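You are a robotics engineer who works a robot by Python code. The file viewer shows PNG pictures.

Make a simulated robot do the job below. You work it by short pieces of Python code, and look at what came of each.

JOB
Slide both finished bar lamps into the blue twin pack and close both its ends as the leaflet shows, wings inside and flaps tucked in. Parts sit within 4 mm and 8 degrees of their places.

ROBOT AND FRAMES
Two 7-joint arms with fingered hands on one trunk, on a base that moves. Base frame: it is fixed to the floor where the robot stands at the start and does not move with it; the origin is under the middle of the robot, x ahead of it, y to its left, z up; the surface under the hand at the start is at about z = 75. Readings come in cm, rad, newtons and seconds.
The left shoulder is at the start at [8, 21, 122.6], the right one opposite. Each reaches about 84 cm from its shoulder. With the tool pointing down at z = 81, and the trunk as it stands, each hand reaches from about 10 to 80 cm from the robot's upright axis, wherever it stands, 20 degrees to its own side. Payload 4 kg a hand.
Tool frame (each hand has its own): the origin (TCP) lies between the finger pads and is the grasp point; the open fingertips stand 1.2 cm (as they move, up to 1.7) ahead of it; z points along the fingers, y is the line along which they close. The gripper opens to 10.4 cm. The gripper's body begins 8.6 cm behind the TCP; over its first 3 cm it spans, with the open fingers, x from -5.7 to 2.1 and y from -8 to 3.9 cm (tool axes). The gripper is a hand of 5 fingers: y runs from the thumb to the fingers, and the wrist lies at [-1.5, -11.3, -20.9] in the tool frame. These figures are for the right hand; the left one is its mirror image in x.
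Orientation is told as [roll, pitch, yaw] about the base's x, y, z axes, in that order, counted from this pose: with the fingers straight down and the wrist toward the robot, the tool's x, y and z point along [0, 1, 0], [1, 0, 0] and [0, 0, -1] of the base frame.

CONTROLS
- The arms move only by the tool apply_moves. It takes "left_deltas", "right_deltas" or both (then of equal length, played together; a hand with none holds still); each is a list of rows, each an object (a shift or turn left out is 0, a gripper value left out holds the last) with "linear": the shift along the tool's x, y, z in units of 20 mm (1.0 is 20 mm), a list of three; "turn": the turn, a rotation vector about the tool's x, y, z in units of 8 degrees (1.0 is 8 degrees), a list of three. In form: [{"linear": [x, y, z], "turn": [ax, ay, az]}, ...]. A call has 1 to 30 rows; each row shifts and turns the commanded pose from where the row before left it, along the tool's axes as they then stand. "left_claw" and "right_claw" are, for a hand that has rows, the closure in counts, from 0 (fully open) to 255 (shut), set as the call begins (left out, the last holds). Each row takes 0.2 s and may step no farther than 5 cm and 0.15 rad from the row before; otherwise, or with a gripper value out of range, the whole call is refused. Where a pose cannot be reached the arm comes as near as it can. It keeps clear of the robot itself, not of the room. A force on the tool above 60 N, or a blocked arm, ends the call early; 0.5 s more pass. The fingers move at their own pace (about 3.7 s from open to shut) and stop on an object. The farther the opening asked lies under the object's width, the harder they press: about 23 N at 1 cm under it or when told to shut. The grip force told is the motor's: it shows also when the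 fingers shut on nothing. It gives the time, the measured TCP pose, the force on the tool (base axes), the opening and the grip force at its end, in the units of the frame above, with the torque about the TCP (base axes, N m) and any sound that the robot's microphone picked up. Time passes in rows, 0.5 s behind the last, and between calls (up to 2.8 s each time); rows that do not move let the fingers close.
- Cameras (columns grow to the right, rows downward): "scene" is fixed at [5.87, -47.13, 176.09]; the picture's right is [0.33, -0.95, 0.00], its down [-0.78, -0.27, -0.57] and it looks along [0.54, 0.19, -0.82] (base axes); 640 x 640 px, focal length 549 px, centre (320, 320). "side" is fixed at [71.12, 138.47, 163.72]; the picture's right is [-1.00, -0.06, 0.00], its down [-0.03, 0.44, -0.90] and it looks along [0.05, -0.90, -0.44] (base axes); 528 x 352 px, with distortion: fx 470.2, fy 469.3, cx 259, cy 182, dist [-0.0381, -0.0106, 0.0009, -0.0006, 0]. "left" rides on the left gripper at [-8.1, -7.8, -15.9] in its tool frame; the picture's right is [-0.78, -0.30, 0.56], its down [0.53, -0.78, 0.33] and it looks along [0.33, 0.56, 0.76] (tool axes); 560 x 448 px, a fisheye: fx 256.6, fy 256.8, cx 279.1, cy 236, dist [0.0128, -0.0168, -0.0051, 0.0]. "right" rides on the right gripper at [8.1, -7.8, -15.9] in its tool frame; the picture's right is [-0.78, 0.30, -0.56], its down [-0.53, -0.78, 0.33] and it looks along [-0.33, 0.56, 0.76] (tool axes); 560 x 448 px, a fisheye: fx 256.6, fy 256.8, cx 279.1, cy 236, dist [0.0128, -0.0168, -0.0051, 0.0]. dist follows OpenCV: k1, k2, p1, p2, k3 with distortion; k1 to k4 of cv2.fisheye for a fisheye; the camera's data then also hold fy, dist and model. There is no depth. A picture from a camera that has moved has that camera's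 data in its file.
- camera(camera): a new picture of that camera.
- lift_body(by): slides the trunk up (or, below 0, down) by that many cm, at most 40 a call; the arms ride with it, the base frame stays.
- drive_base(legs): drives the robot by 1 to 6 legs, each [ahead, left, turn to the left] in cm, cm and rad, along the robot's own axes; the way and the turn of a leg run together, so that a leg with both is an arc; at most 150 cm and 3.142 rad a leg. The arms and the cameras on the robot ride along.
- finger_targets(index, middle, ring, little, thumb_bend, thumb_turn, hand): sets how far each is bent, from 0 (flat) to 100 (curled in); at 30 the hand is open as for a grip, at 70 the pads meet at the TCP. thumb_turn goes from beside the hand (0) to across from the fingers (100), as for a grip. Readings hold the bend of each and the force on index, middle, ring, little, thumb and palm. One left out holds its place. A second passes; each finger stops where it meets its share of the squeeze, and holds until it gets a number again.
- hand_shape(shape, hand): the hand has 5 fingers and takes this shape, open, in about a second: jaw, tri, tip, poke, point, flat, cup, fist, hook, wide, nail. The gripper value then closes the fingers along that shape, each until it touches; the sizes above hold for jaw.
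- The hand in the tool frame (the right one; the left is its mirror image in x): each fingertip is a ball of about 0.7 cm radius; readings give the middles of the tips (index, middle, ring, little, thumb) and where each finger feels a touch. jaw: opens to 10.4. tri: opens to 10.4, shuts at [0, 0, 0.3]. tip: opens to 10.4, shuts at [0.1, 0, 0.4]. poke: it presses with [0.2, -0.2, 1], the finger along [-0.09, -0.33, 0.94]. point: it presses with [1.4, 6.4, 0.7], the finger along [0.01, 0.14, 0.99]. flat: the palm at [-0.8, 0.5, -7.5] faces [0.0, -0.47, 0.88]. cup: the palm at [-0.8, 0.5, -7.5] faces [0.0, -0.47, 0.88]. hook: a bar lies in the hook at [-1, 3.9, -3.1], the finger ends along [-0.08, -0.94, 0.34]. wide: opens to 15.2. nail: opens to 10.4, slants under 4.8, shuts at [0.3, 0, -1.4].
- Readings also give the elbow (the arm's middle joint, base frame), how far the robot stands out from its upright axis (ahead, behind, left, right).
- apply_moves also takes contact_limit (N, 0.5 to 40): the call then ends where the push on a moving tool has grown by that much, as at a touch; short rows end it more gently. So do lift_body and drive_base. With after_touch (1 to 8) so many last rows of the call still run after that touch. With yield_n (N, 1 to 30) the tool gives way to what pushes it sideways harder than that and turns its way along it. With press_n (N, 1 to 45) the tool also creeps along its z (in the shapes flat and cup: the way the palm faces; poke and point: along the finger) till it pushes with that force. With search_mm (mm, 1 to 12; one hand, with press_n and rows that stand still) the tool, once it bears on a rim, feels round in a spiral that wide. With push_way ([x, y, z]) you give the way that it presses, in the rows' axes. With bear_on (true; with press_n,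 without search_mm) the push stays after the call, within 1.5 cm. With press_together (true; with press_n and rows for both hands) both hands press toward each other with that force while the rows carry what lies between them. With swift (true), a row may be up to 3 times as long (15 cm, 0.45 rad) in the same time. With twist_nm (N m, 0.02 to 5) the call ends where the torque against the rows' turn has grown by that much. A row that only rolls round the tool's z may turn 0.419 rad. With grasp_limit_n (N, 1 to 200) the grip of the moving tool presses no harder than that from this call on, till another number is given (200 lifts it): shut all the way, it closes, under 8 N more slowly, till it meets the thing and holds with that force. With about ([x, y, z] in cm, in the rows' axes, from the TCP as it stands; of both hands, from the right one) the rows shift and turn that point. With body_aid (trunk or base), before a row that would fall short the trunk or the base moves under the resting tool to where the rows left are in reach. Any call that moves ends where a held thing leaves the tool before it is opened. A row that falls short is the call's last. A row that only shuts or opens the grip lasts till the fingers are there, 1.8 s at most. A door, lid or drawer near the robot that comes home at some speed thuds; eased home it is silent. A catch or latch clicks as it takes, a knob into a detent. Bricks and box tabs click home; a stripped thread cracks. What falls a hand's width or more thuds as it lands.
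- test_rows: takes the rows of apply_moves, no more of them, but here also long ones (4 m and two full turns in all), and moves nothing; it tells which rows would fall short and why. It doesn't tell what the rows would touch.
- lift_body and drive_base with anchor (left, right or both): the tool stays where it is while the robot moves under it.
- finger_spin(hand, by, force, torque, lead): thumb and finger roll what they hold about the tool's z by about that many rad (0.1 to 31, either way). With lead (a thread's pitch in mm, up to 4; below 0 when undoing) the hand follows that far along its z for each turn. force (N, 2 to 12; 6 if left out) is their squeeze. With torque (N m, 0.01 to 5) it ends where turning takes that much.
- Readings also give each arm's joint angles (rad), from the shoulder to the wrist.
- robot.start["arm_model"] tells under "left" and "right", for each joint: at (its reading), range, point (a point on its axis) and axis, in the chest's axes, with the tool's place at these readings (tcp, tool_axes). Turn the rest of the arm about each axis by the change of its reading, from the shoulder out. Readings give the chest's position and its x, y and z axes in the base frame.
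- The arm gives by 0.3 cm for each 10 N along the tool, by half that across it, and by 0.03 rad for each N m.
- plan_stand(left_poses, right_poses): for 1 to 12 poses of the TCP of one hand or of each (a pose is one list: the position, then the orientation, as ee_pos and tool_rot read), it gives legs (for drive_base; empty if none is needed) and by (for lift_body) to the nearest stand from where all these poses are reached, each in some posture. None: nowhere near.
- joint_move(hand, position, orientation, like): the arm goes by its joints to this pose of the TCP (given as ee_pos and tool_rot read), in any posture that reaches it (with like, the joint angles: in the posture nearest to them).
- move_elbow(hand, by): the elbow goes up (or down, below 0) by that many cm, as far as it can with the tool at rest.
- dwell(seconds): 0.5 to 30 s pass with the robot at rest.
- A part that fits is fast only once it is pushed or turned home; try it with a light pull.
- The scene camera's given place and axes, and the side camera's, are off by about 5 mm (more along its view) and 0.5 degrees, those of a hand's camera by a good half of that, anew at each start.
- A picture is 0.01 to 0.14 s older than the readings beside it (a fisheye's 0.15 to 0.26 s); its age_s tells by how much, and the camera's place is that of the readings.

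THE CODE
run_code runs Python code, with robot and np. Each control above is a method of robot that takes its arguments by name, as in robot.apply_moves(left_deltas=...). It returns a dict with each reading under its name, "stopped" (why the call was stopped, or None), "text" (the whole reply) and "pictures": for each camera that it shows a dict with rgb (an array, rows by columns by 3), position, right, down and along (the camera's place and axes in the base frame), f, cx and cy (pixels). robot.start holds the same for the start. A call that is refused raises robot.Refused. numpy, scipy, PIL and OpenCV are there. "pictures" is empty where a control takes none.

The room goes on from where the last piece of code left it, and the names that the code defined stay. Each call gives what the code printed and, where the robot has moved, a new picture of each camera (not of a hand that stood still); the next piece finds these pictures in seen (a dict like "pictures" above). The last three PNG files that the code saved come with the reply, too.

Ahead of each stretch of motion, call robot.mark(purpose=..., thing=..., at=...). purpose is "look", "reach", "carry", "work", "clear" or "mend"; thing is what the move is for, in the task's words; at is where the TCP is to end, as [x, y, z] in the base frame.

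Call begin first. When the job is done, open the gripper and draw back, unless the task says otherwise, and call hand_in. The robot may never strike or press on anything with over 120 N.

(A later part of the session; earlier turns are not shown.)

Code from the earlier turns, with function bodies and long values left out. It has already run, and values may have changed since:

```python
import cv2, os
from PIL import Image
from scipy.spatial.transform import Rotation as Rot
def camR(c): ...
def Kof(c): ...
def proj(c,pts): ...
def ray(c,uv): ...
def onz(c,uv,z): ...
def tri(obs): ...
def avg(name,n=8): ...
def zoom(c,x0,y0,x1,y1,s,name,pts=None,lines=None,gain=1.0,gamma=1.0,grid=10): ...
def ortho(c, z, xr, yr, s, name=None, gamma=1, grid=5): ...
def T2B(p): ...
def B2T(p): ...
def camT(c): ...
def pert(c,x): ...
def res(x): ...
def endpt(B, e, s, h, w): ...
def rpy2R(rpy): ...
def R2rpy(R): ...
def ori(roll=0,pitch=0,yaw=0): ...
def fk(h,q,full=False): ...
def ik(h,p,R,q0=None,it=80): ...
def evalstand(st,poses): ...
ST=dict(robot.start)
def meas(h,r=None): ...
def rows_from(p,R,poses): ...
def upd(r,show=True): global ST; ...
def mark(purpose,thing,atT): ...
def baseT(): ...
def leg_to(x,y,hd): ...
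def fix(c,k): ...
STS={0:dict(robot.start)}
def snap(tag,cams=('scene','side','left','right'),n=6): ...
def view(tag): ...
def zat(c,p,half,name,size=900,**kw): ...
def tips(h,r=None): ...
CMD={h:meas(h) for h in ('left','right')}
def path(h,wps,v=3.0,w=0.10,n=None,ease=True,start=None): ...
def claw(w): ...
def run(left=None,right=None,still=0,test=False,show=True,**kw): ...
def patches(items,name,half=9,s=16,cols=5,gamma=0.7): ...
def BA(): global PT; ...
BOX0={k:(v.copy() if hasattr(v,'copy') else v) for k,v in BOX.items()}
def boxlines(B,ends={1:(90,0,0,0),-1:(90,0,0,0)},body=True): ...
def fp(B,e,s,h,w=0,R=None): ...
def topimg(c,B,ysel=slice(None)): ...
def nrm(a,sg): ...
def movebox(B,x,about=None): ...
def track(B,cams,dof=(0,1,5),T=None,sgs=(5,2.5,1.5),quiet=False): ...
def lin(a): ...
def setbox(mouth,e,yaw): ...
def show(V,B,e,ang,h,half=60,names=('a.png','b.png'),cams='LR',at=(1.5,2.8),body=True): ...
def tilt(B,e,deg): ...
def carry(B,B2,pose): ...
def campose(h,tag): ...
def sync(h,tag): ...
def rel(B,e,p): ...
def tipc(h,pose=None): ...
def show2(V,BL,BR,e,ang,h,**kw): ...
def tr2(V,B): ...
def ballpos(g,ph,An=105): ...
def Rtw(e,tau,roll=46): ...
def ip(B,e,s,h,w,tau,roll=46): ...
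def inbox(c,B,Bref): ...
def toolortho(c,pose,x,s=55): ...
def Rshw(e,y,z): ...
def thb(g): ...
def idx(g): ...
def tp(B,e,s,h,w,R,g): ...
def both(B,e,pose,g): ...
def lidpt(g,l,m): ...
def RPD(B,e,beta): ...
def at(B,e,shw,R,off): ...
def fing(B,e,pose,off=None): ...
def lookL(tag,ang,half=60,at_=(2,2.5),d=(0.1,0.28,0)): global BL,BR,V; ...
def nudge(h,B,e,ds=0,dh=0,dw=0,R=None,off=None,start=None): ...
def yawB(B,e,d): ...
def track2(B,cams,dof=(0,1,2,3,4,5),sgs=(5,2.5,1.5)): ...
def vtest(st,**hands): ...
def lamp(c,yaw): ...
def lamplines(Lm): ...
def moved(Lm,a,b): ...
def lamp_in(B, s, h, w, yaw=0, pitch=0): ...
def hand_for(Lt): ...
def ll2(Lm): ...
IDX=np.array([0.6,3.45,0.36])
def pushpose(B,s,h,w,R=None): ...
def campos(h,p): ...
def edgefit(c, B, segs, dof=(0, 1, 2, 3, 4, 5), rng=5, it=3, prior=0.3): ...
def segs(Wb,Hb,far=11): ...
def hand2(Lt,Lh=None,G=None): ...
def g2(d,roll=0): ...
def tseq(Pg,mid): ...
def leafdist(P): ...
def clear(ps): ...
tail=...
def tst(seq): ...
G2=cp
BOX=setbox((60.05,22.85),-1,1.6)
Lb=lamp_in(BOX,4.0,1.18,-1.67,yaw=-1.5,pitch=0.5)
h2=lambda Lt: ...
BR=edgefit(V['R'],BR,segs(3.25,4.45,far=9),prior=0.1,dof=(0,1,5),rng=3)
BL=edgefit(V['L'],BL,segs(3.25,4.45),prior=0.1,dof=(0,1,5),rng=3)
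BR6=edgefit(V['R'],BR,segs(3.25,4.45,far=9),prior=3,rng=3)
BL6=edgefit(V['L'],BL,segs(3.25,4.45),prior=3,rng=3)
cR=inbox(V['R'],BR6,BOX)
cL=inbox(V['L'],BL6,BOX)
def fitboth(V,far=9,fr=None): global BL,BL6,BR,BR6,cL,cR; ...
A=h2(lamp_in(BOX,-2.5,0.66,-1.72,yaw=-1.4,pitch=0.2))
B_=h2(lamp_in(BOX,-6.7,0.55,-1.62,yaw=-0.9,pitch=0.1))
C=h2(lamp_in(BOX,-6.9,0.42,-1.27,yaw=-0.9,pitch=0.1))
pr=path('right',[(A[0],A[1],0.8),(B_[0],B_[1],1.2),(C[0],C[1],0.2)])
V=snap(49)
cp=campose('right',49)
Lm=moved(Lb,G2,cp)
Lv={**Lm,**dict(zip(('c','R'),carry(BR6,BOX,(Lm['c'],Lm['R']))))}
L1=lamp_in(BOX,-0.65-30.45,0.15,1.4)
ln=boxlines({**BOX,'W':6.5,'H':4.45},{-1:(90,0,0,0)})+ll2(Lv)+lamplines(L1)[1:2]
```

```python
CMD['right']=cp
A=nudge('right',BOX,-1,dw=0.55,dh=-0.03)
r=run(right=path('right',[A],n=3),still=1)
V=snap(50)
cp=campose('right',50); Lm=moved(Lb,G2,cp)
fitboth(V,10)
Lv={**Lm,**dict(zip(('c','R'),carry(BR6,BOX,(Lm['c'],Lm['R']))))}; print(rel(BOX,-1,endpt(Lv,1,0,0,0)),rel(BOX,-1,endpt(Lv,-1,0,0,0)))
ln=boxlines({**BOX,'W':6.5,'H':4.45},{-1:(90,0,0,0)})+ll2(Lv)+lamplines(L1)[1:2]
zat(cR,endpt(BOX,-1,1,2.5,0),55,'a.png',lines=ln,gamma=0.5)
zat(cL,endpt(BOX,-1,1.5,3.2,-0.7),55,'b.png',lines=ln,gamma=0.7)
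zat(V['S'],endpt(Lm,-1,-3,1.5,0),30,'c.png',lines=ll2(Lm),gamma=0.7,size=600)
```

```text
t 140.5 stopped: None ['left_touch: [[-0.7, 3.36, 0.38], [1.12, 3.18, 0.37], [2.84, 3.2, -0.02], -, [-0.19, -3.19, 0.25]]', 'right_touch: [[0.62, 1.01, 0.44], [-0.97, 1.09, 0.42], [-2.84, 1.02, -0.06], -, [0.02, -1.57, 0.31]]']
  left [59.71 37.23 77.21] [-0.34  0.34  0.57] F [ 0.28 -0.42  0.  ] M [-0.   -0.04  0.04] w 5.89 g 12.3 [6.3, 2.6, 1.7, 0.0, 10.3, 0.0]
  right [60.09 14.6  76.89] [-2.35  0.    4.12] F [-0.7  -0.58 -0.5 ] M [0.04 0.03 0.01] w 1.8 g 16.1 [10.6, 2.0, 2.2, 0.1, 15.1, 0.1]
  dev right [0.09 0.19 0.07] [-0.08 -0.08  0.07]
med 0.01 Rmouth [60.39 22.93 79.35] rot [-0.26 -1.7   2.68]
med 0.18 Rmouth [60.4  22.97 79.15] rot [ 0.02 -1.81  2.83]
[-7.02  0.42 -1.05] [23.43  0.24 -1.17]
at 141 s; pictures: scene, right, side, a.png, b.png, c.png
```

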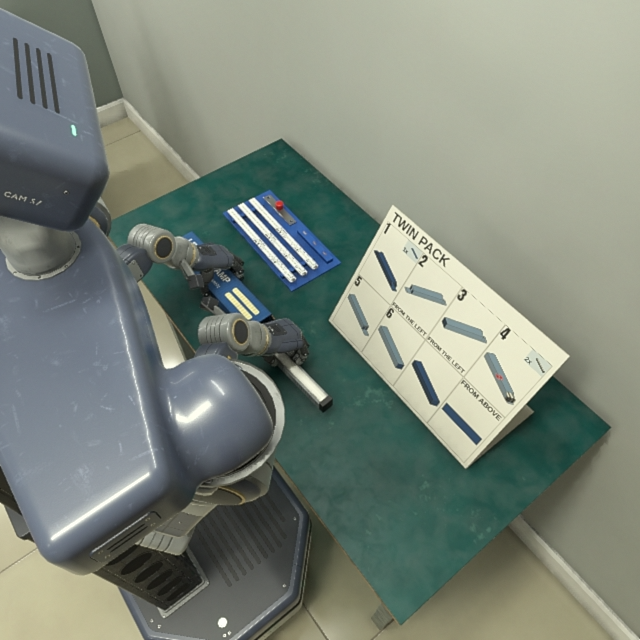

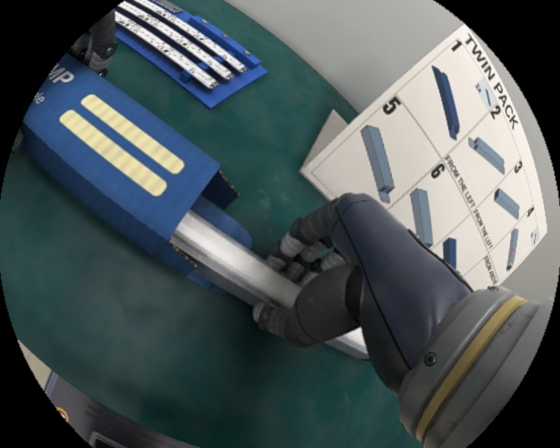

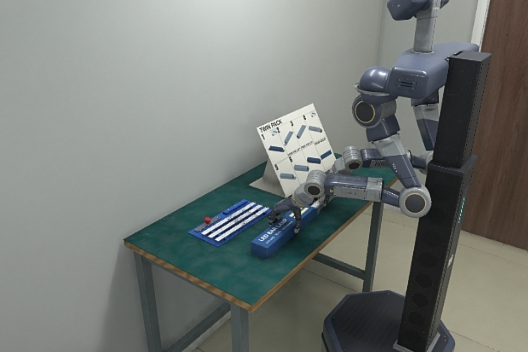

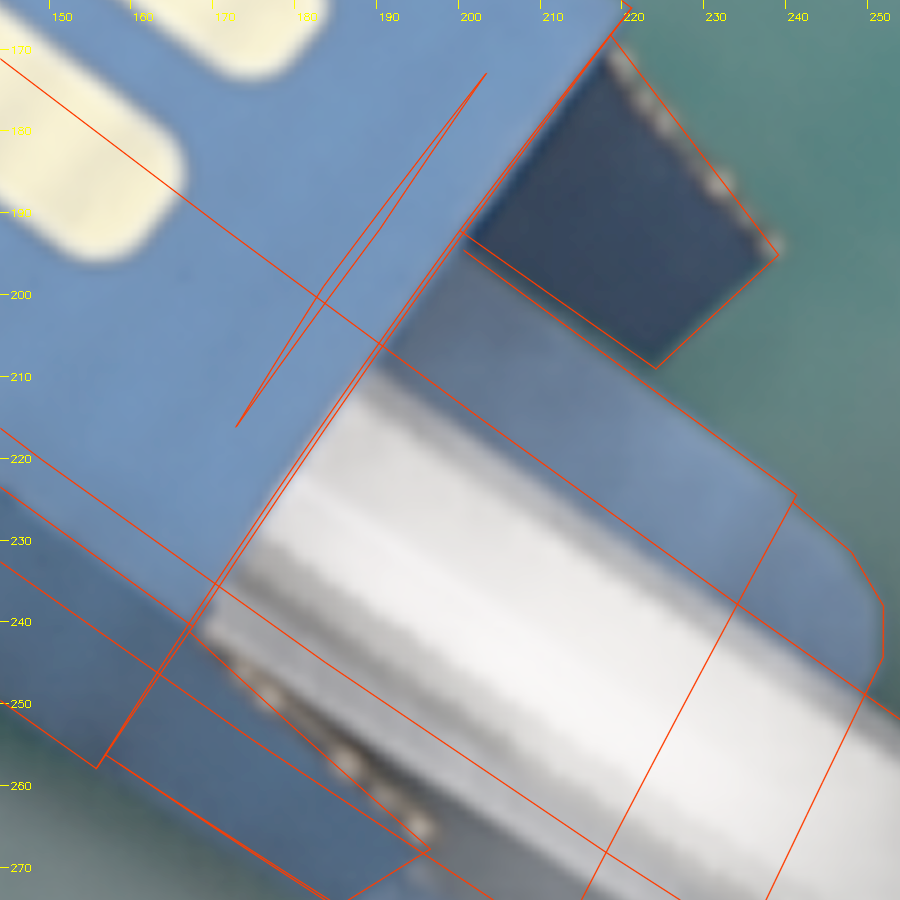

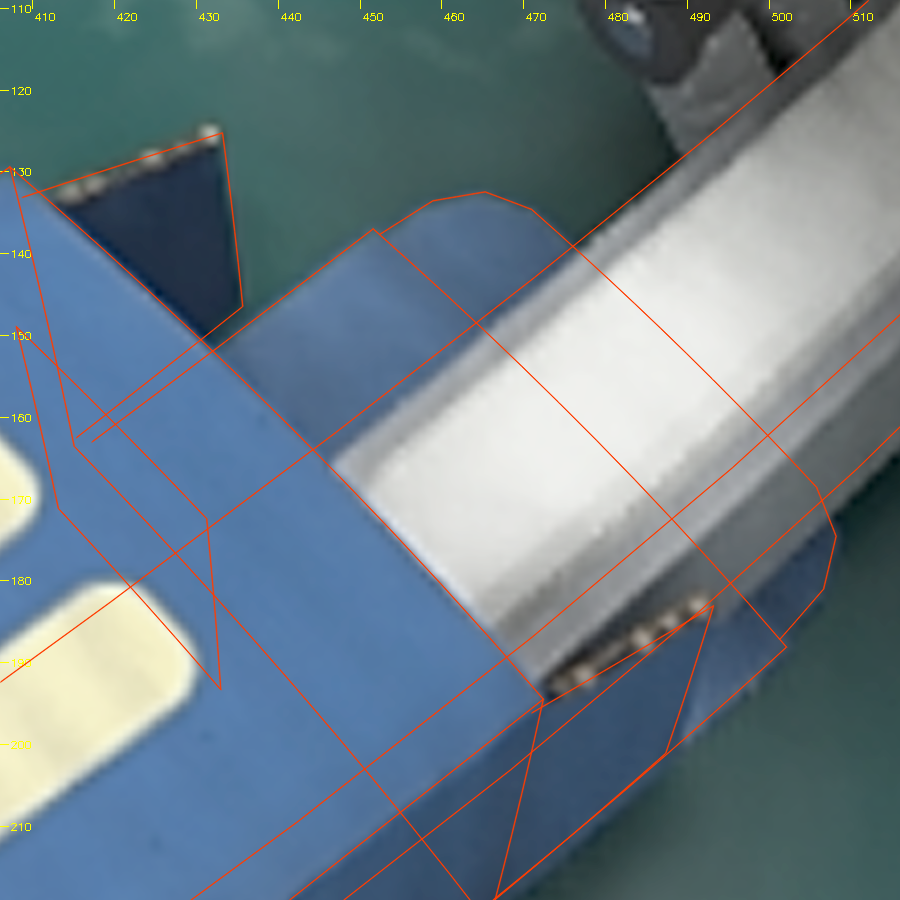

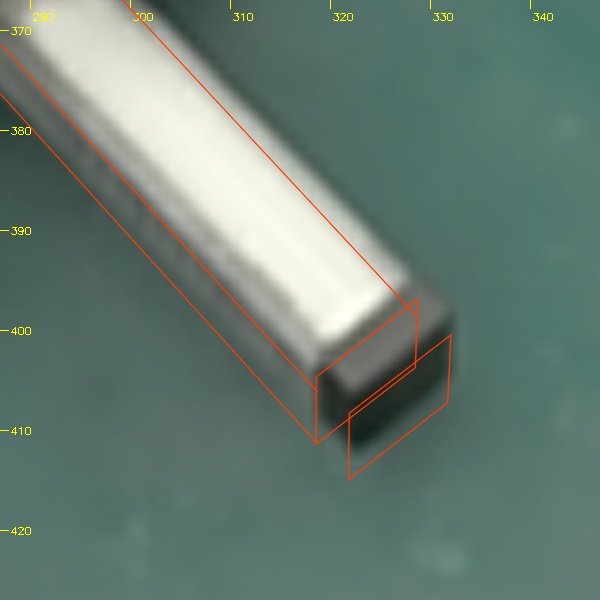

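```python
CMD['right']=cp
BOX=setbox((60.35,22.88),-1,2.7)
print(rel(BOX,-1,cp[0]))
Q=pushpose(BOX,24.8,2.6,-0.85)
pr=[cp]*3+path('right',[(endpt(BOX,-1,16,2.6,-0.85),BOX['R']@ori(10,0,1),2.2),(endpt(BOX,-1,24.8,2.9,-1.1),BOX['R']@ori(23),2.6),(endpt(BOX,-1,26.2,2.8,-2.6),Q[1],1.3),(Q[0],Q[1],1.1)])
for a in pr: print(rel(BOX,-1,a[0]+a[1]@IDX))
print(tst(pr+[pushpose(BOX,0.1,2.6,-1.5)]+tail[6:]))
mark('reach','bar lamp',Q[0])
r=run(right=pr,right_claw=claw(5.5),still=1)
V=snap(51)
cp=campose('right',51); print(rel(BOX,-1,cp[0]+cp[1]@IDX))
BL6=edgefit(V['L'],BL6,segs(3.25,4.45),prior=3,rng=4); cL=inbox(V['L'],BL6,BOX)
Lv=lamp_in(BOX,-7.1,0.15,-1.35,yaw=-1)
ln=boxlines({**BOX,'W':6.5,'H':4.45},{-1:(90,0,0,0)})+ll2(Lv)
zat(V['R'],endpt(BOX,-1,13,2.5,0),135,'a.png',lines=ln,gamma=0.7,pts=tips('right'))
zat(cL,endpt(BOX,-1,1.5,3.2,-0.7),55,'b.png',lines=ln,gamma=0.7)
```

```text
[ 8.35  1.78 -0.8 ]
[7.69 1.39 2.63]
[7.69 1.39 2.63]
[7.69 1.39 2.63]
[8.46 1.52 2.64]
[10.15  1.79  2.64]
[12.25  2.06  2.63]
[14.45  2.28  2.6 ]
[16.89  2.46  2.55]
[19.79  2.62  2.48]
[22.49  2.75  2.41]
[24.26  2.8   2.33]
[25.33  2.76  1.42]
[25.46  2.69  0.39]
[25.14  2.63 -0.45]
[24.8   2.6  -0.85]
right hand would fall short: row 16 (row 16: the arm would meet the robot's body; short by 9.9 cm and 0.0 rad; another posture of the arm reaches the 
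t 145.0 stopped: None ['left_touch: [[-0.53, 3.31, 0.45], [1.17, 3.35, 0.34], [2.79, 3.16, 0.06], -, [0.07, -3.13, 0.3]]']
  left [59.7  37.18 77.24] [-0.23  0.23  0.68] F [0.56 0.25 0.6 ] M [-0.01 -0.06  0.1 ] w 5.94 g 11.7 [6.3, 2.8, 1.9, 0.0, 10.4, 0.0]
  right [57.46 -2.81 77.88] [24.75  0.23  2.69] F [ 0.42 -0.09  0.4 ] M [ 0.02 -0.01  0.02] w 5.39 g 0.1 [0.0, 0.0, 0.1, 0.0, 0.0, 0.0]
  dev right [ 0.2  -0.02  0.19] [-0.26  0.22 -0.01]
[24.92  2.73 -0.81]
med 0.15 Rmouth [60.38 22.93 79.09] rot [-0.02 -1.66  2.79]
at 145 s; pictures: scene, right, side, a.png, b.png
```

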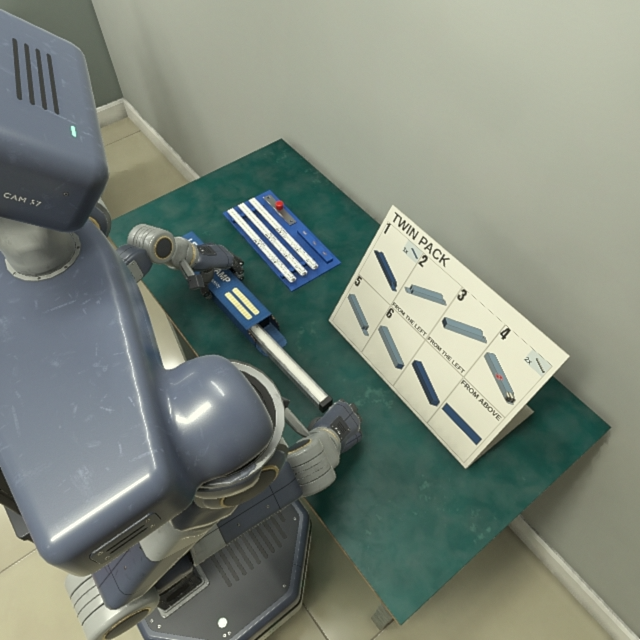

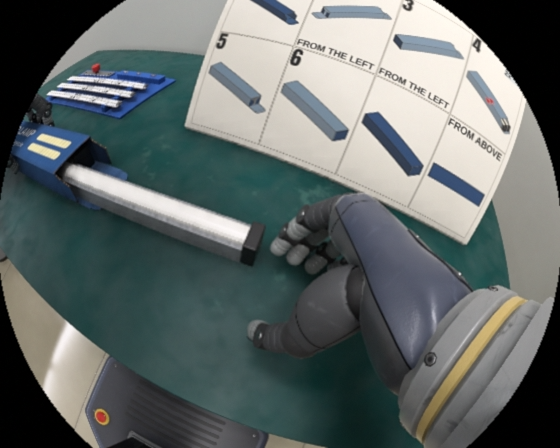

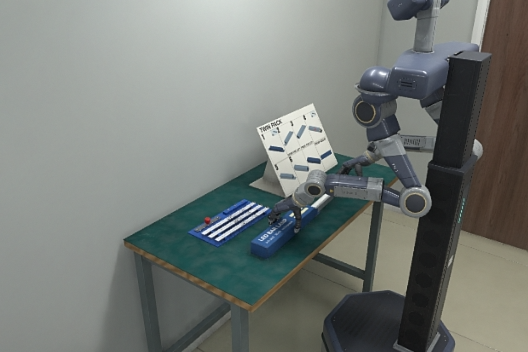

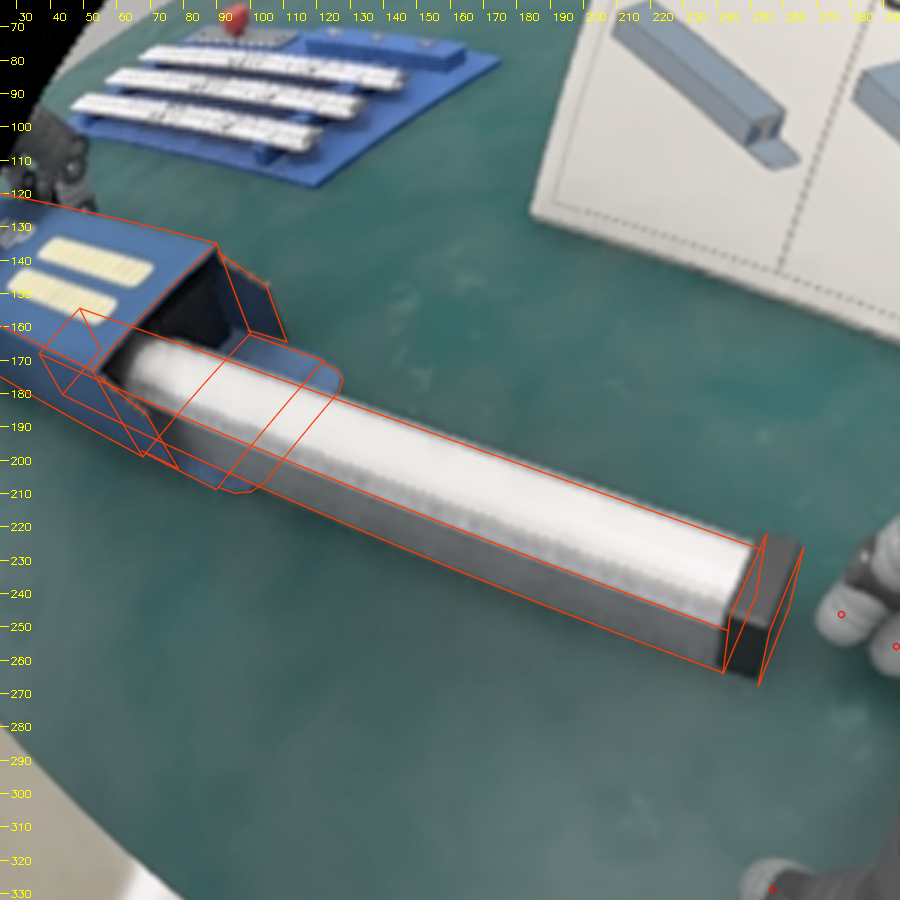

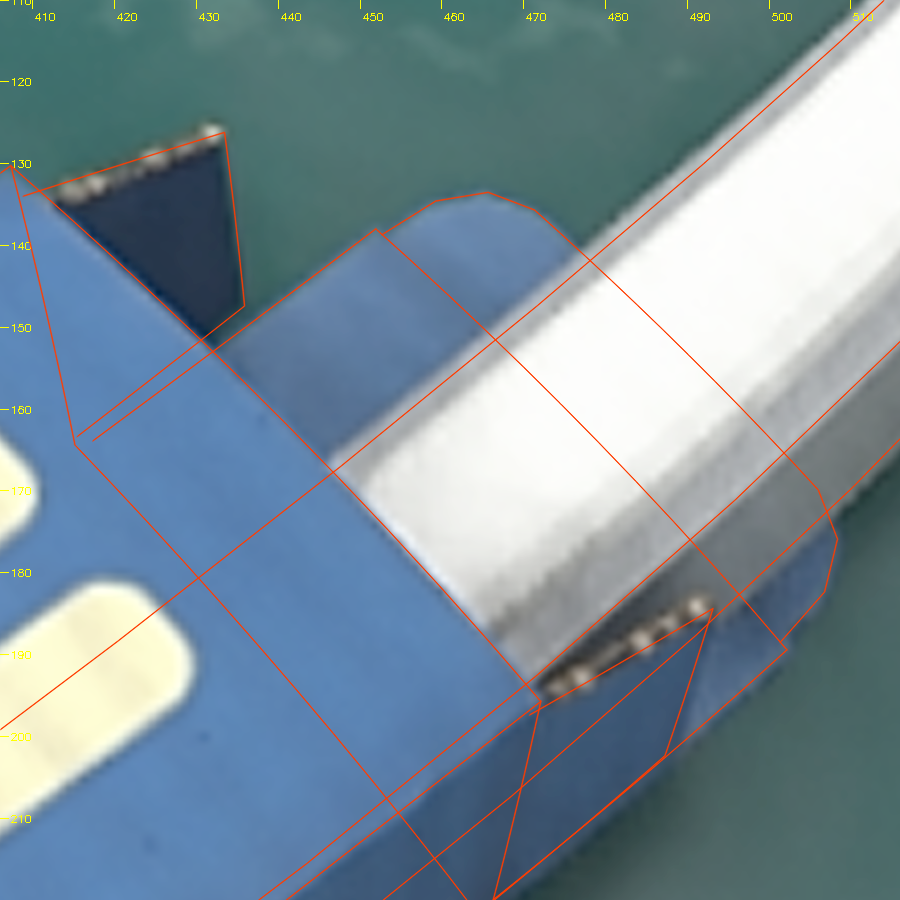

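```python
CMD['right']=cp
print(ST['right_joint angles'],B2T(ST['right_elbow']))
def ppath(R1,R2):
    A=pushpose(BOX,23.6,2.65,-0.75,Rot.from_matrix(np.array([cp[1],cp[1],R1])).mean().as_matrix()); B_=pushpose(BOX,13,2.65,-1.05,R1); C=pushpose(BOX,3.5,2.65,-1.35,R2); D=pushpose(BOX,0.65,2.65,-1.45,R2)
    return path('right',[(A[0],A[1],0.8),(B_[0],B_[1],1.8),(C[0],C[1],1.8),(D[0],D[1],0.9)])
o=lambda *a: BOX['R']@ori(*a)
for a,b in (((25,0,0),(25,0,0)),((30,0,0),(30,0,0)),((25,0,8),(25,0,8)),((28,0,14),(28,0,6)),((25,8,0),(25,8,0)),((25,-8,0),(25,-8,0)),((30,6,6),(30,4,4))):
    pr=ppath(o(*a),o(*b)); print(a,b,len(pr),tst(pr+tail[6:]))
```

```text
[0.087, -0.646, -0.065, 2.037, 0.515, -0.806, -0.199] [ 16.54 -12.37  99.76]
(25, 0, 0) (25, 0, 0) 18 every row is in reach
(30, 0, 0) (30, 0, 0) 18 every row is in reach
(25, 0, 8) (25, 0, 8) 18 every row is in reach
(28, 0, 14) (28, 0, 6) 18 every row is in reach
(25, 8, 0) (25, 8, 0) 18 every row is in reach
(25, -8, 0) (25, -8, 0) 18 every row is in reach
(30, 6, 6) (30, 4, 4) 18 every row is in reach
at 145 s; pictures: scene, side
```

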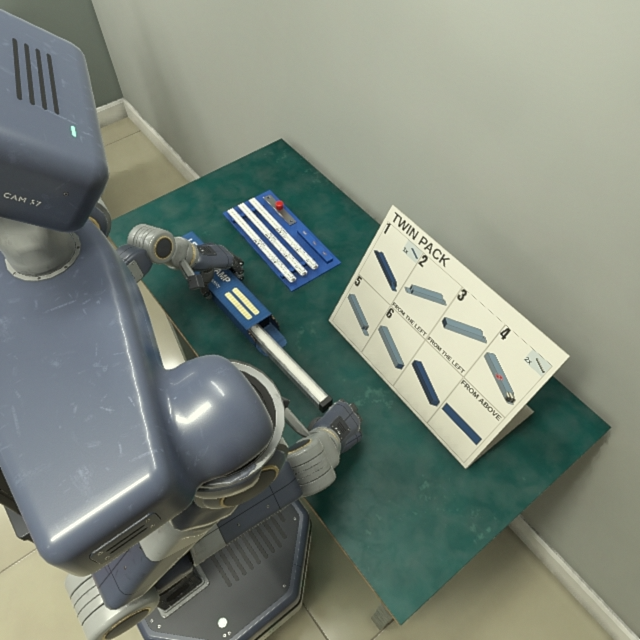

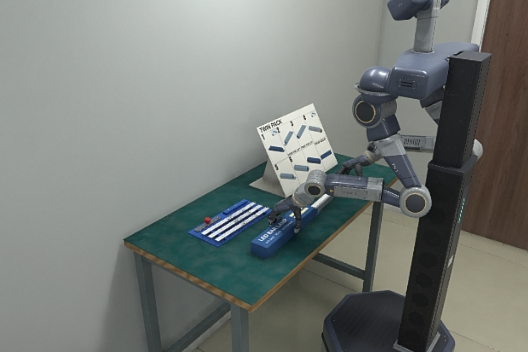

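```python
A=pushpose(BOX,23.6,2.65,-0.72); C=pushpose(BOX,3.5,2.65,-1.27); D=pushpose(BOX,0.8,2.65,-1.36)
pr=path('right',[(A[0],A[1],0.8),(C[0],C[1],1.7),(D[0],D[1],0.8)])
mark('work','bar lamp',pushpose(BOX,0.1,2.6,-1.4)[0])
r=run(right=pr,still=1)
V=snap(52)
cp=campose('right',52); print(rel(BOX,-1,cp[0]+cp[1]@IDX))
fitboth(V,11); print('idx',rel(BR6,-1,cp[0]+cp[1]@IDX),ST['right_fingertips'][0],ST['right_joint angles'],B2T(ST['right_elbow']))
ln=boxlines({**BOX,'W':6.5,'H':4.45},{-1:(90,0,0,0)})
zat(cR,endpt(BOX,-1,1,2.5,0),60,'a.png',lines=ln,gamma=0.55)
zat(cL,endpt(BOX,-1,1,3,0),60,'b.png',lines=ln,gamma=0.7)
```

```text
t 149.2 stopped: None ['left_touch: [[-0.57, 3.21, 0.49], [1.08, 3.16, 0.39], [2.82, 3.19, 0.12], -, [0.04, -3.16, 0.27]]', 'right_touch: [[0.95, 3.71, 1.09], -, -, -, -]']
  left [59.68 37.23 77.22] [-0.23  0.34  0.57] F [-0.58  1.06  0.4 ] M [-0.02  0.07  0.02] w 5.93 g 12.4 [6.1, 2.9, 1.4, 0.1, 10.6, 0.0]
  right [55.61 21.24 77.89] [25.04 -0.11  2.8 ] F [0.  0.  0.6] M [-0.01 -0.02 -0.01] w 5.56 g 0.0 [0.6, 0.0, 0.0, 0.1, 0.0, 0.0]
  dev right [-0.    0.08  0.15] [ 0.04 -0.11  0.1 ]
[ 0.86  2.68 -1.31]
med 0.02 Rmouth [60.24 22.88 79.25] rot [-0.25 -1.97  1.35]
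med 0.10 Rmouth [59.94 22.99 79.07] rot [-0.04 -1.73  1.42]
idx [ 0.89  2.97 -1.23] [0.63, 3.53, 0.35] [0.487, -0.543, -1.196, 1.682, -0.653, -0.724, 0.876] [20.93 -8.01 97.32]
at 149 s; pictures: scene, right, side, a.png, b.png
```

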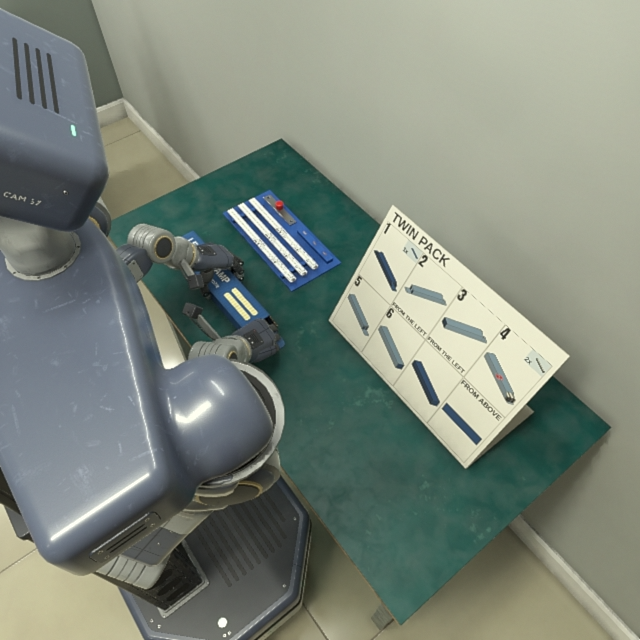

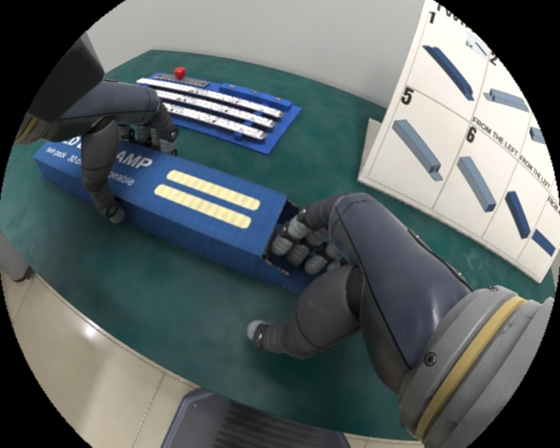

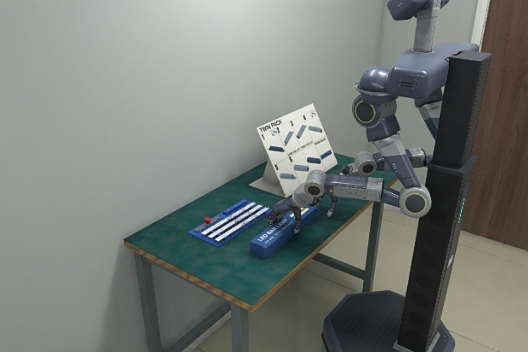

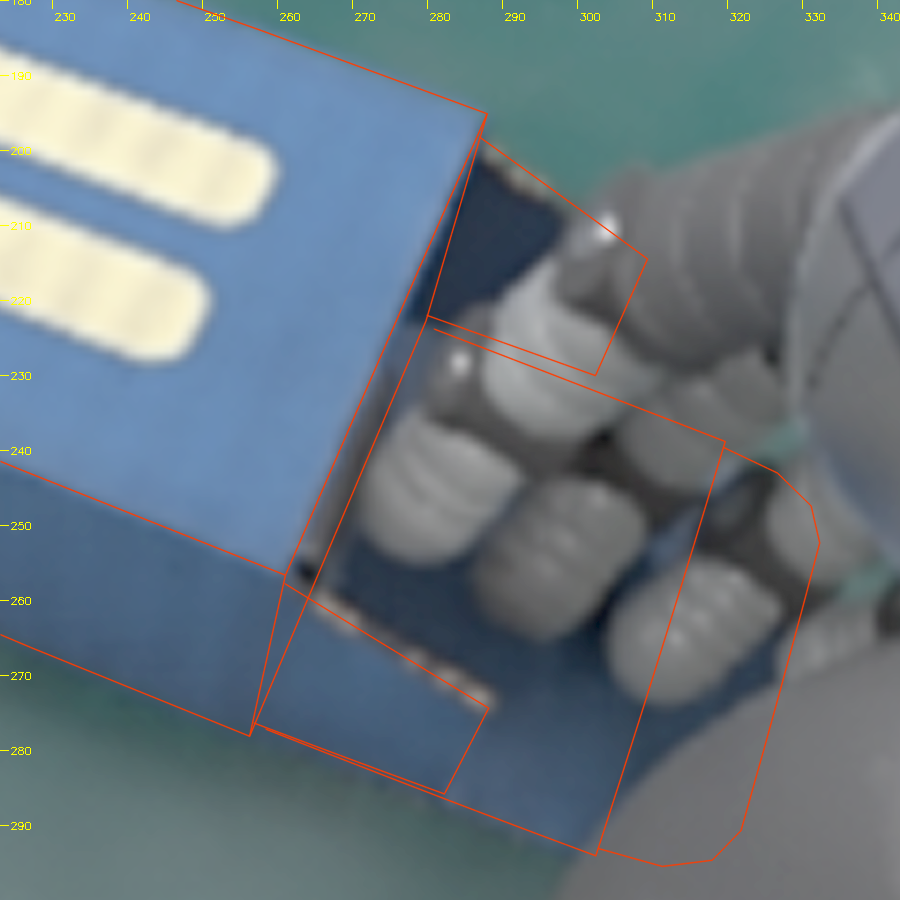

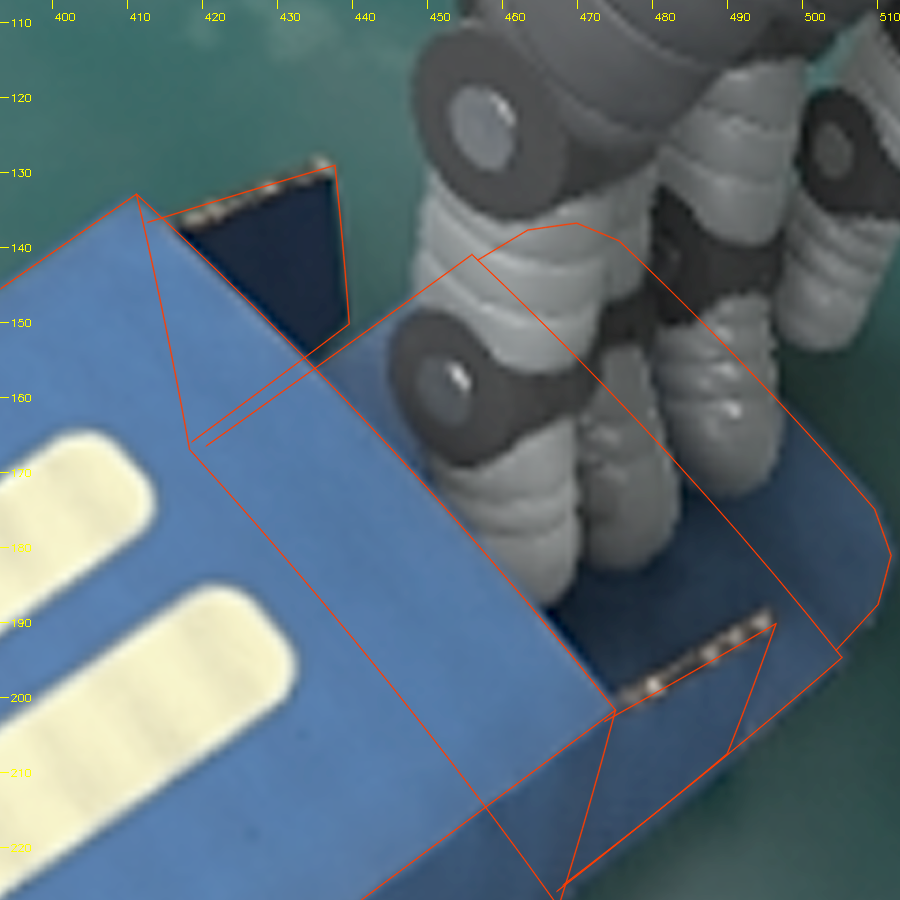

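```python
for Wb,Hb in ((3.25,4.45),(3.21,4.40),(3.2,4.5),(3.2,4.6)):
    print(Wb,Hb)
    for t,k,b in ((42,'R',setbox((60.1,22.75),-1,1.8)),(50,'R',setbox((60.35,22.9),-1,2.7)),(52,'R',setbox((60.1,22.88),-1,1.4)),(52,'L',setbox((59.85,23.1),-1,1.4))):
        Bx=edgefit(view(t)[k],{**b,'W':2*Wb,'H':Hb},segs(Wb,Hb,10),prior=0.5,rng=4,it=4); print('    floor z %.2f'%endpt(Bx,-1,0,0,0)[2])
for t in sorted(STS,key=str):
    if isinstance(t,int) and 17<=t<=35: print(t,STS[t].get('t'),end='; ')
```

```text
3.25 4.45
med 0.05 Rmouth [60.23 22.74 79.28] rot [-0.07 -2.1   1.68]
    floor z 74.84
med 0.02 Rmouth [60.38 22.93 79.33] rot [-0.33 -1.73  2.65]
    floor z 74.88
med 0.01 Rmouth [60.24 22.88 79.21] rot [-0.2  -2.06  1.31]
    floor z 74.76
med 0.04 Rmouth [59.94 22.99 79.03] rot [ 0.07 -1.73  1.43]
    floor z 74.58
3.21 4.4
med 0.18 Rmouth [60.1  22.74 79.49] rot [-0.13 -2.16  1.65]
    floor z 75.10
med 0.01 Rmouth [60.28 22.93 79.48] rot [-0.29 -1.73  2.67]
    floor z 75.09
med 0.02 Rmouth [60.1  22.87 79.4 ] rot [-0.23 -2.12  1.31]
    floor z 75.00
med 0.04 Rmouth [59.84 23.06 79.21] rot [-0.   -1.75  1.39]
    floor z 74.81
3.2 4.5
med 0.18 Rmouth [60.1  22.74 79.48] rot [-0.11 -2.5   1.66]
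    floor z 74.99
med 0.00 Rmouth [60.28 22.93 79.48] rot [-0.25 -2.05  2.68]
    floor z 74.98
med 0.01 Rmouth [60.11 22.87 79.38] rot [-0.24 -2.51  1.29]
    floor z 74.88
med 0.18 Rmouth [59.83 23.07 79.23] rot [-0.06 -2.02  1.37]
    floor z 74.73
3.2 4.6
med 0.09 Rmouth [60.13 22.74 79.44] rot [-0.1  -2.77  1.66]
    floor z 74.84
med 0.01 Rmouth [60.3  22.93 79.45] rot [-0.28 -2.33  2.68]
    floor z 74.85
med 0.01 Rmouth [60.15 22.87 79.32] rot [-0.27 -2.86  1.25]
    floor z 74.72
med 0.13 Rmouth [59.84 23.05 79.2 ] rot [ 0.   -2.23  1.41]
    floor z 74.60
17 45.3; 18 48.2; 19 51.2; 20 51.2; 21 56.2; 22 59.2; 23 61.0; 24 63.5; 25 65.8; 26 68.4; 27 69.2; 28 71.3; 29 74.2; 30 75.4; 31 76.7; 32 81.5; 33 88.4; 34 90.8; 35 94.5;
at 149 s; pictures: none, as the robot has not moved
```

```python
tiles=[]
for t in (18,20,21,22,23,24,25,26,28,29):
    Vt=view(t); p,R=campose('left',t)
    row=[]
    for k in 'LR':
        zat(Vt[k],np.array([58.4,55.8,80.6]),55,'_t.jpg',size=330,gamma=0.6,grid=0); im=np.array(Image.open('_t.jpg')).copy(); cv2.putText(im,'%d%s'%(t,k),(5,20),0,0.6,(255,255,0),1); row.append(im[:329,:329])
    tiles.append(np.vstack(row))
    print(t,STS[t]['left_fingertips'],STS[t].get('left_touch'),STS[t]['left_finger forces'],STS[t]['left_shape'])
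Image.fromarray(np.hstack(tiles[:5])).save('a.png'); Image.fromarray(np.hstack(tiles[5:])).save('b.png')
```

```text
18 [[-0.58, 1.57, 0.44], [0.9, -0.45, -4.7], [2.72, 0.9, -0.5], [3.7, -0.83, -6.2], [0.02, -3.23, 0.28]] [None, None, None, None, [-0.53, -2.86, -0.11]] [0.0, 0.0, 0.3, 0.0, 0.0, 0.1] fingers
20 [[-0.58, 1.57, 0.44], [0.9, -0.45, -4.7], [2.92, 1.66, 0.11], [3.7, -0.83, -6.2], [-0.08, -0.19, 0.26]] [[-0.62, 0.9, 0.59], None, [3.21, 3.69, -0.97], None, [-0.03, 0.38, -0.09]] [0.9, 0.2, 0.8, 0.0, 1.4, 0.1] fingers
21 [[-0.58, 1.57, 0.44], [0.9, -0.45, -4.7], [2.69, 1.44, -0.01], [3.7, -0.83, -6.2], [0.15, -0.73, 0.34]] [None, None, None, None, [0.09, 0.11, 0.23]] [0.0, 0.0, 0.1, 0.1, 0.5, 0.1] fingers
22 [[-0.58, 1.57, 0.44], [0.9, -0.45, -4.7], [2.69, 1.44, -0.01], [3.7, -0.83, -6.2], [-0.2, -1.19, 0.26]] [None, None, None, None, [-0.19, -0.38, 0.15]] [0.1, 0.1, 0.0, 0.0, 0.6, 0.0] fingers
23 [[-0.58, 1.57, 0.44], [0.9, -0.45, -4.7], [2.83, 1.57, 0.13], [3.7, -0.83, -6.2], [0.14, -2.03, 0.44]] [None, None, None, None, [-0.19, -0.38, 0.15]] [0.0, 0.0, 0.0, 0.1, 0.2, 0.1] fingers
24 [[-0.58, 1.57, 0.44], [0.9, -0.45, -4.7], [2.87, 1.58, -0.07], [3.7, -0.83, -6.2], [-0.06, -1.72, 0.35]] [None, None, None, None, [-0.19, -0.38, 0.15]] [0.1, 0.0, 0.0, 0.0, 0.3, 0.0] fingers
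25 [[-0.54, 0.62, 0.43], [0.9, -0.45, -4.7], [2.87, 1.58, -0.07], [3.7, -0.83, -6.2], [-0.01, -1.95, 0.26]] [None, None, None, None, [0.03, -1.39, 0.79]] [0.1, 0.0, 0.2, 0.1, 0.5, 0.0] fingers
26 [[-0.54, 0.62, 0.43], [0.9, -0.45, -4.7], [2.87, 1.58, -0.07], [3.7, -0.83, -6.2], [-0.22, -1.31, 0.29]] [None, None, None, None, [-0.12, -0.83, 0.85]] [0.2, 0.0, 0.0, 0.0, 0.6, 0.1] fingers
28 [[-0.51, 0.8, 0.46], [0.9, -0.45, -4.7], [2.87, 1.58, -0.07], [3.7, -0.83, -6.2], [-0.13, -1.19, 0.44]] [[-0.55, 0.27, 0.77], None, None, None, [-0.03, -0.76, 0.94]] [0.7, 0.0, 0.0, 0.1, 1.0, 0.0] fingers
29 [[-0.68, 0.56, 0.43], [0.9, -0.45, -4.7], [2.87, 1.58, -0.07], [3.7, -0.83, -6.2], [0.0, -1.37, 0.33]] [None, None, None, None, [-0.04, -1.49, 1.12]] [0.1, 0.0, 0.1, 0.0, 3.9, 0.0] fingers
at 149 s; pictures: a.png, b.png
```

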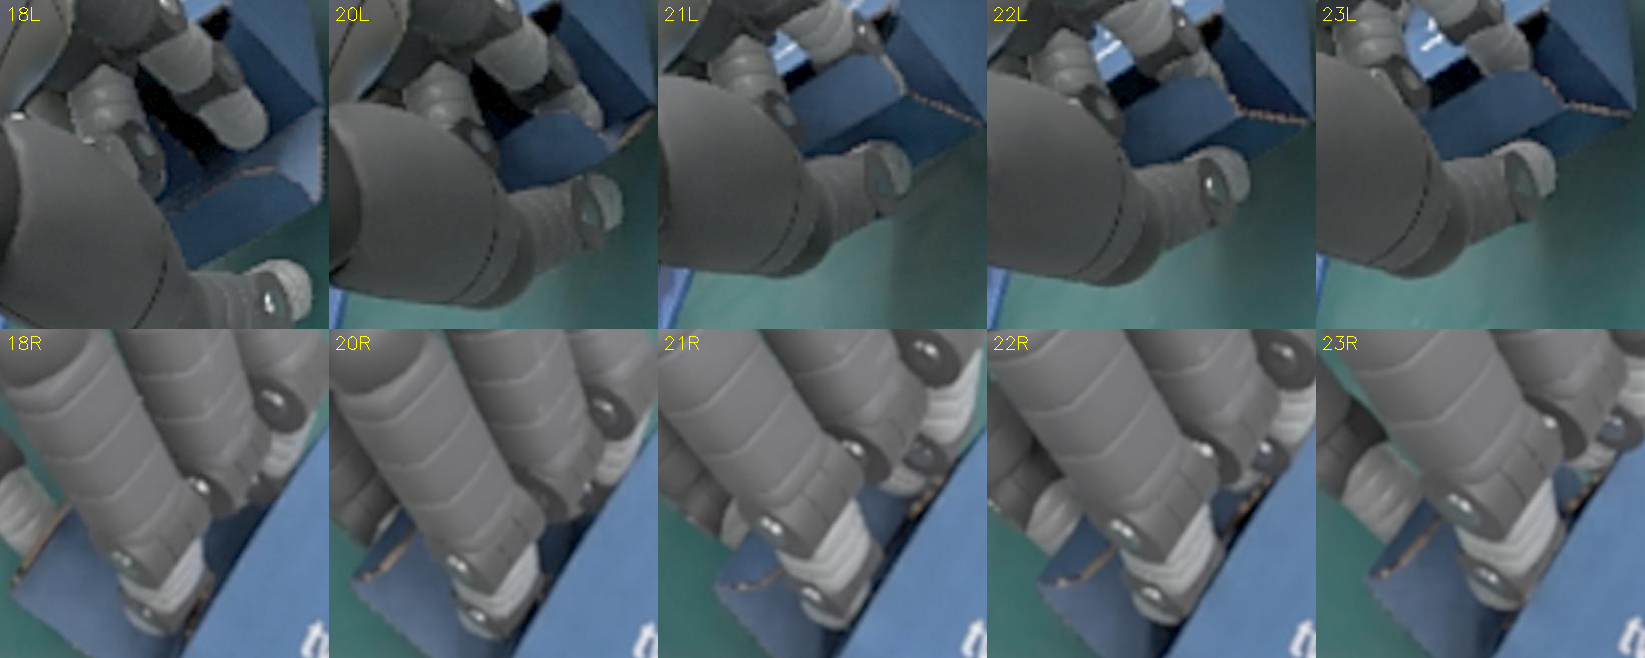

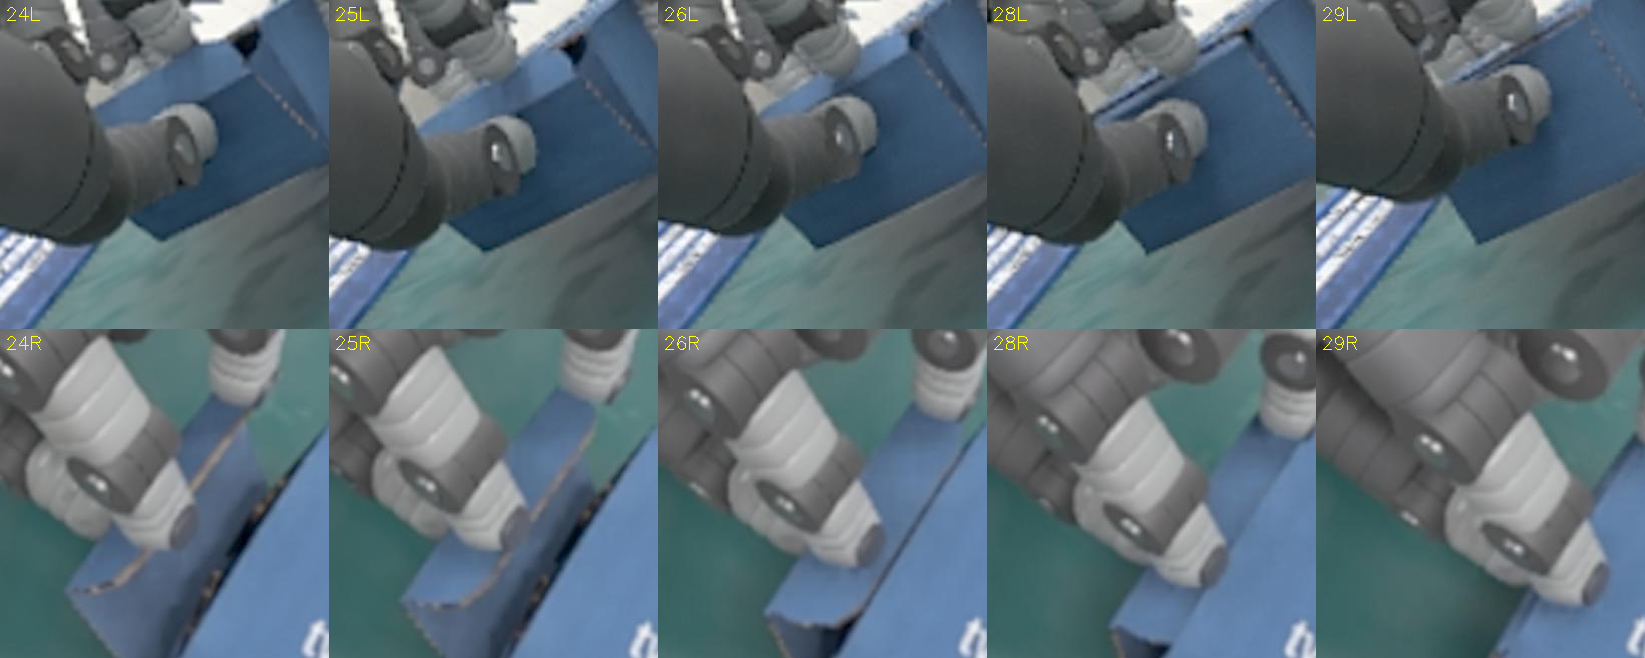

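```python
BOX0.update(W=6.42,H=4.40,lid=4.18,tuck=1.6,wing=2.38)
BOX=setbox((60.1,22.88),-1,1.35)
BR6={**BOX}; BL6=setbox((59.84,23.1),-1,1.4)
def fitboth(V,far=10,sR=None,sL=None):
    global BR6,BL6,cR,cL
    BR6=edgefit(V['R'],BR6,sR or segs(3.21,4.40,far=far),prior=2,rng=4,it=4)
    BL6=edgefit(V['L'],BL6,sL or segs(3.21,4.40),prior=2,rng=4,it=4)
    cR=inbox(V['R'],BR6,BOX); cL=inbox(V['L'],BL6,BOX)
fitboth(V)
t4R=topimg(V['R'],BR6); t4L=topimg(V['L'],BL6)
CMD['right']=cp
A=nudge('right',BOX,-1,ds=-0.74,dw=-0.05)
pr=path('right',[A],n=3)+[A]+path('right',[nudge('right',BOX,-1,ds=0.9,dh=0.1)],start=A,n=2)
r=run(right=pr)
V=snap(53)
cp=campose('right',53)
fitboth(V); print('idx',rel(BR6,-1,cp[0]+cp[1]@IDX))
ln=boxlines(BOX,{-1:(90,0,0,0)})+[[endpt(BOX,-1,-0.55,0.15,w) for w in (-3,3)]]
zat(cR,endpt(BOX,-1,0,2.5,0),40,'a.png',lines=ln,gamma=0.5)
zat(V['D'],endpt(BOX,1,0,2,0),25,'c.png',gamma=0.7,size=500)
```

```text
med 0.04 Rmouth [60.1  22.87 79.39] rot [-0.11 -2.11  1.37]
med 0.08 Rmouth [59.84 23.06 79.22] rot [-0.07 -1.75  1.38]
t 150.8 stopped: None ['left_touch: [[-0.64, 3.21, 0.41], [1.18, 3.15, 0.39], [2.84, 3.2, 0.08], -, [0.0, -3.18, 0.3]]']
  left [59.67 37.23 77.22] [-0.11  0.34  0.51] F [-0.44  0.31 -0.4 ] M [ 0.03  0.02 -0.05] w 5.91 g 12.1 [6.2, 2.9, 1.7, 0.0, 11.1, 0.0]
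  right [55.63 20.36 78.07] [25.1  -0.11  2.63] F [-0.58  0.7  -0.2 ] M [ 0.01  0.01 -0.01] w 5.56 g 0.0 [0.0, 0.1, 0.0, 0.1, 0.1, 0.1]
  dev right [-0.05  0.16  0.21] [ 0.1   0.05 -0.05]
med 0.04 Rmouth [59.96 22.78 79.41] rot [-0.19 -2.06  1.25]
med 0.19 Rmouth [59.85 23.03 79.33] rot [-0.03 -1.76  1.45]
idx [ 1.74  2.89 -0.97]
at 151 s; pictures: scene, right, side, a.png, c.png
```

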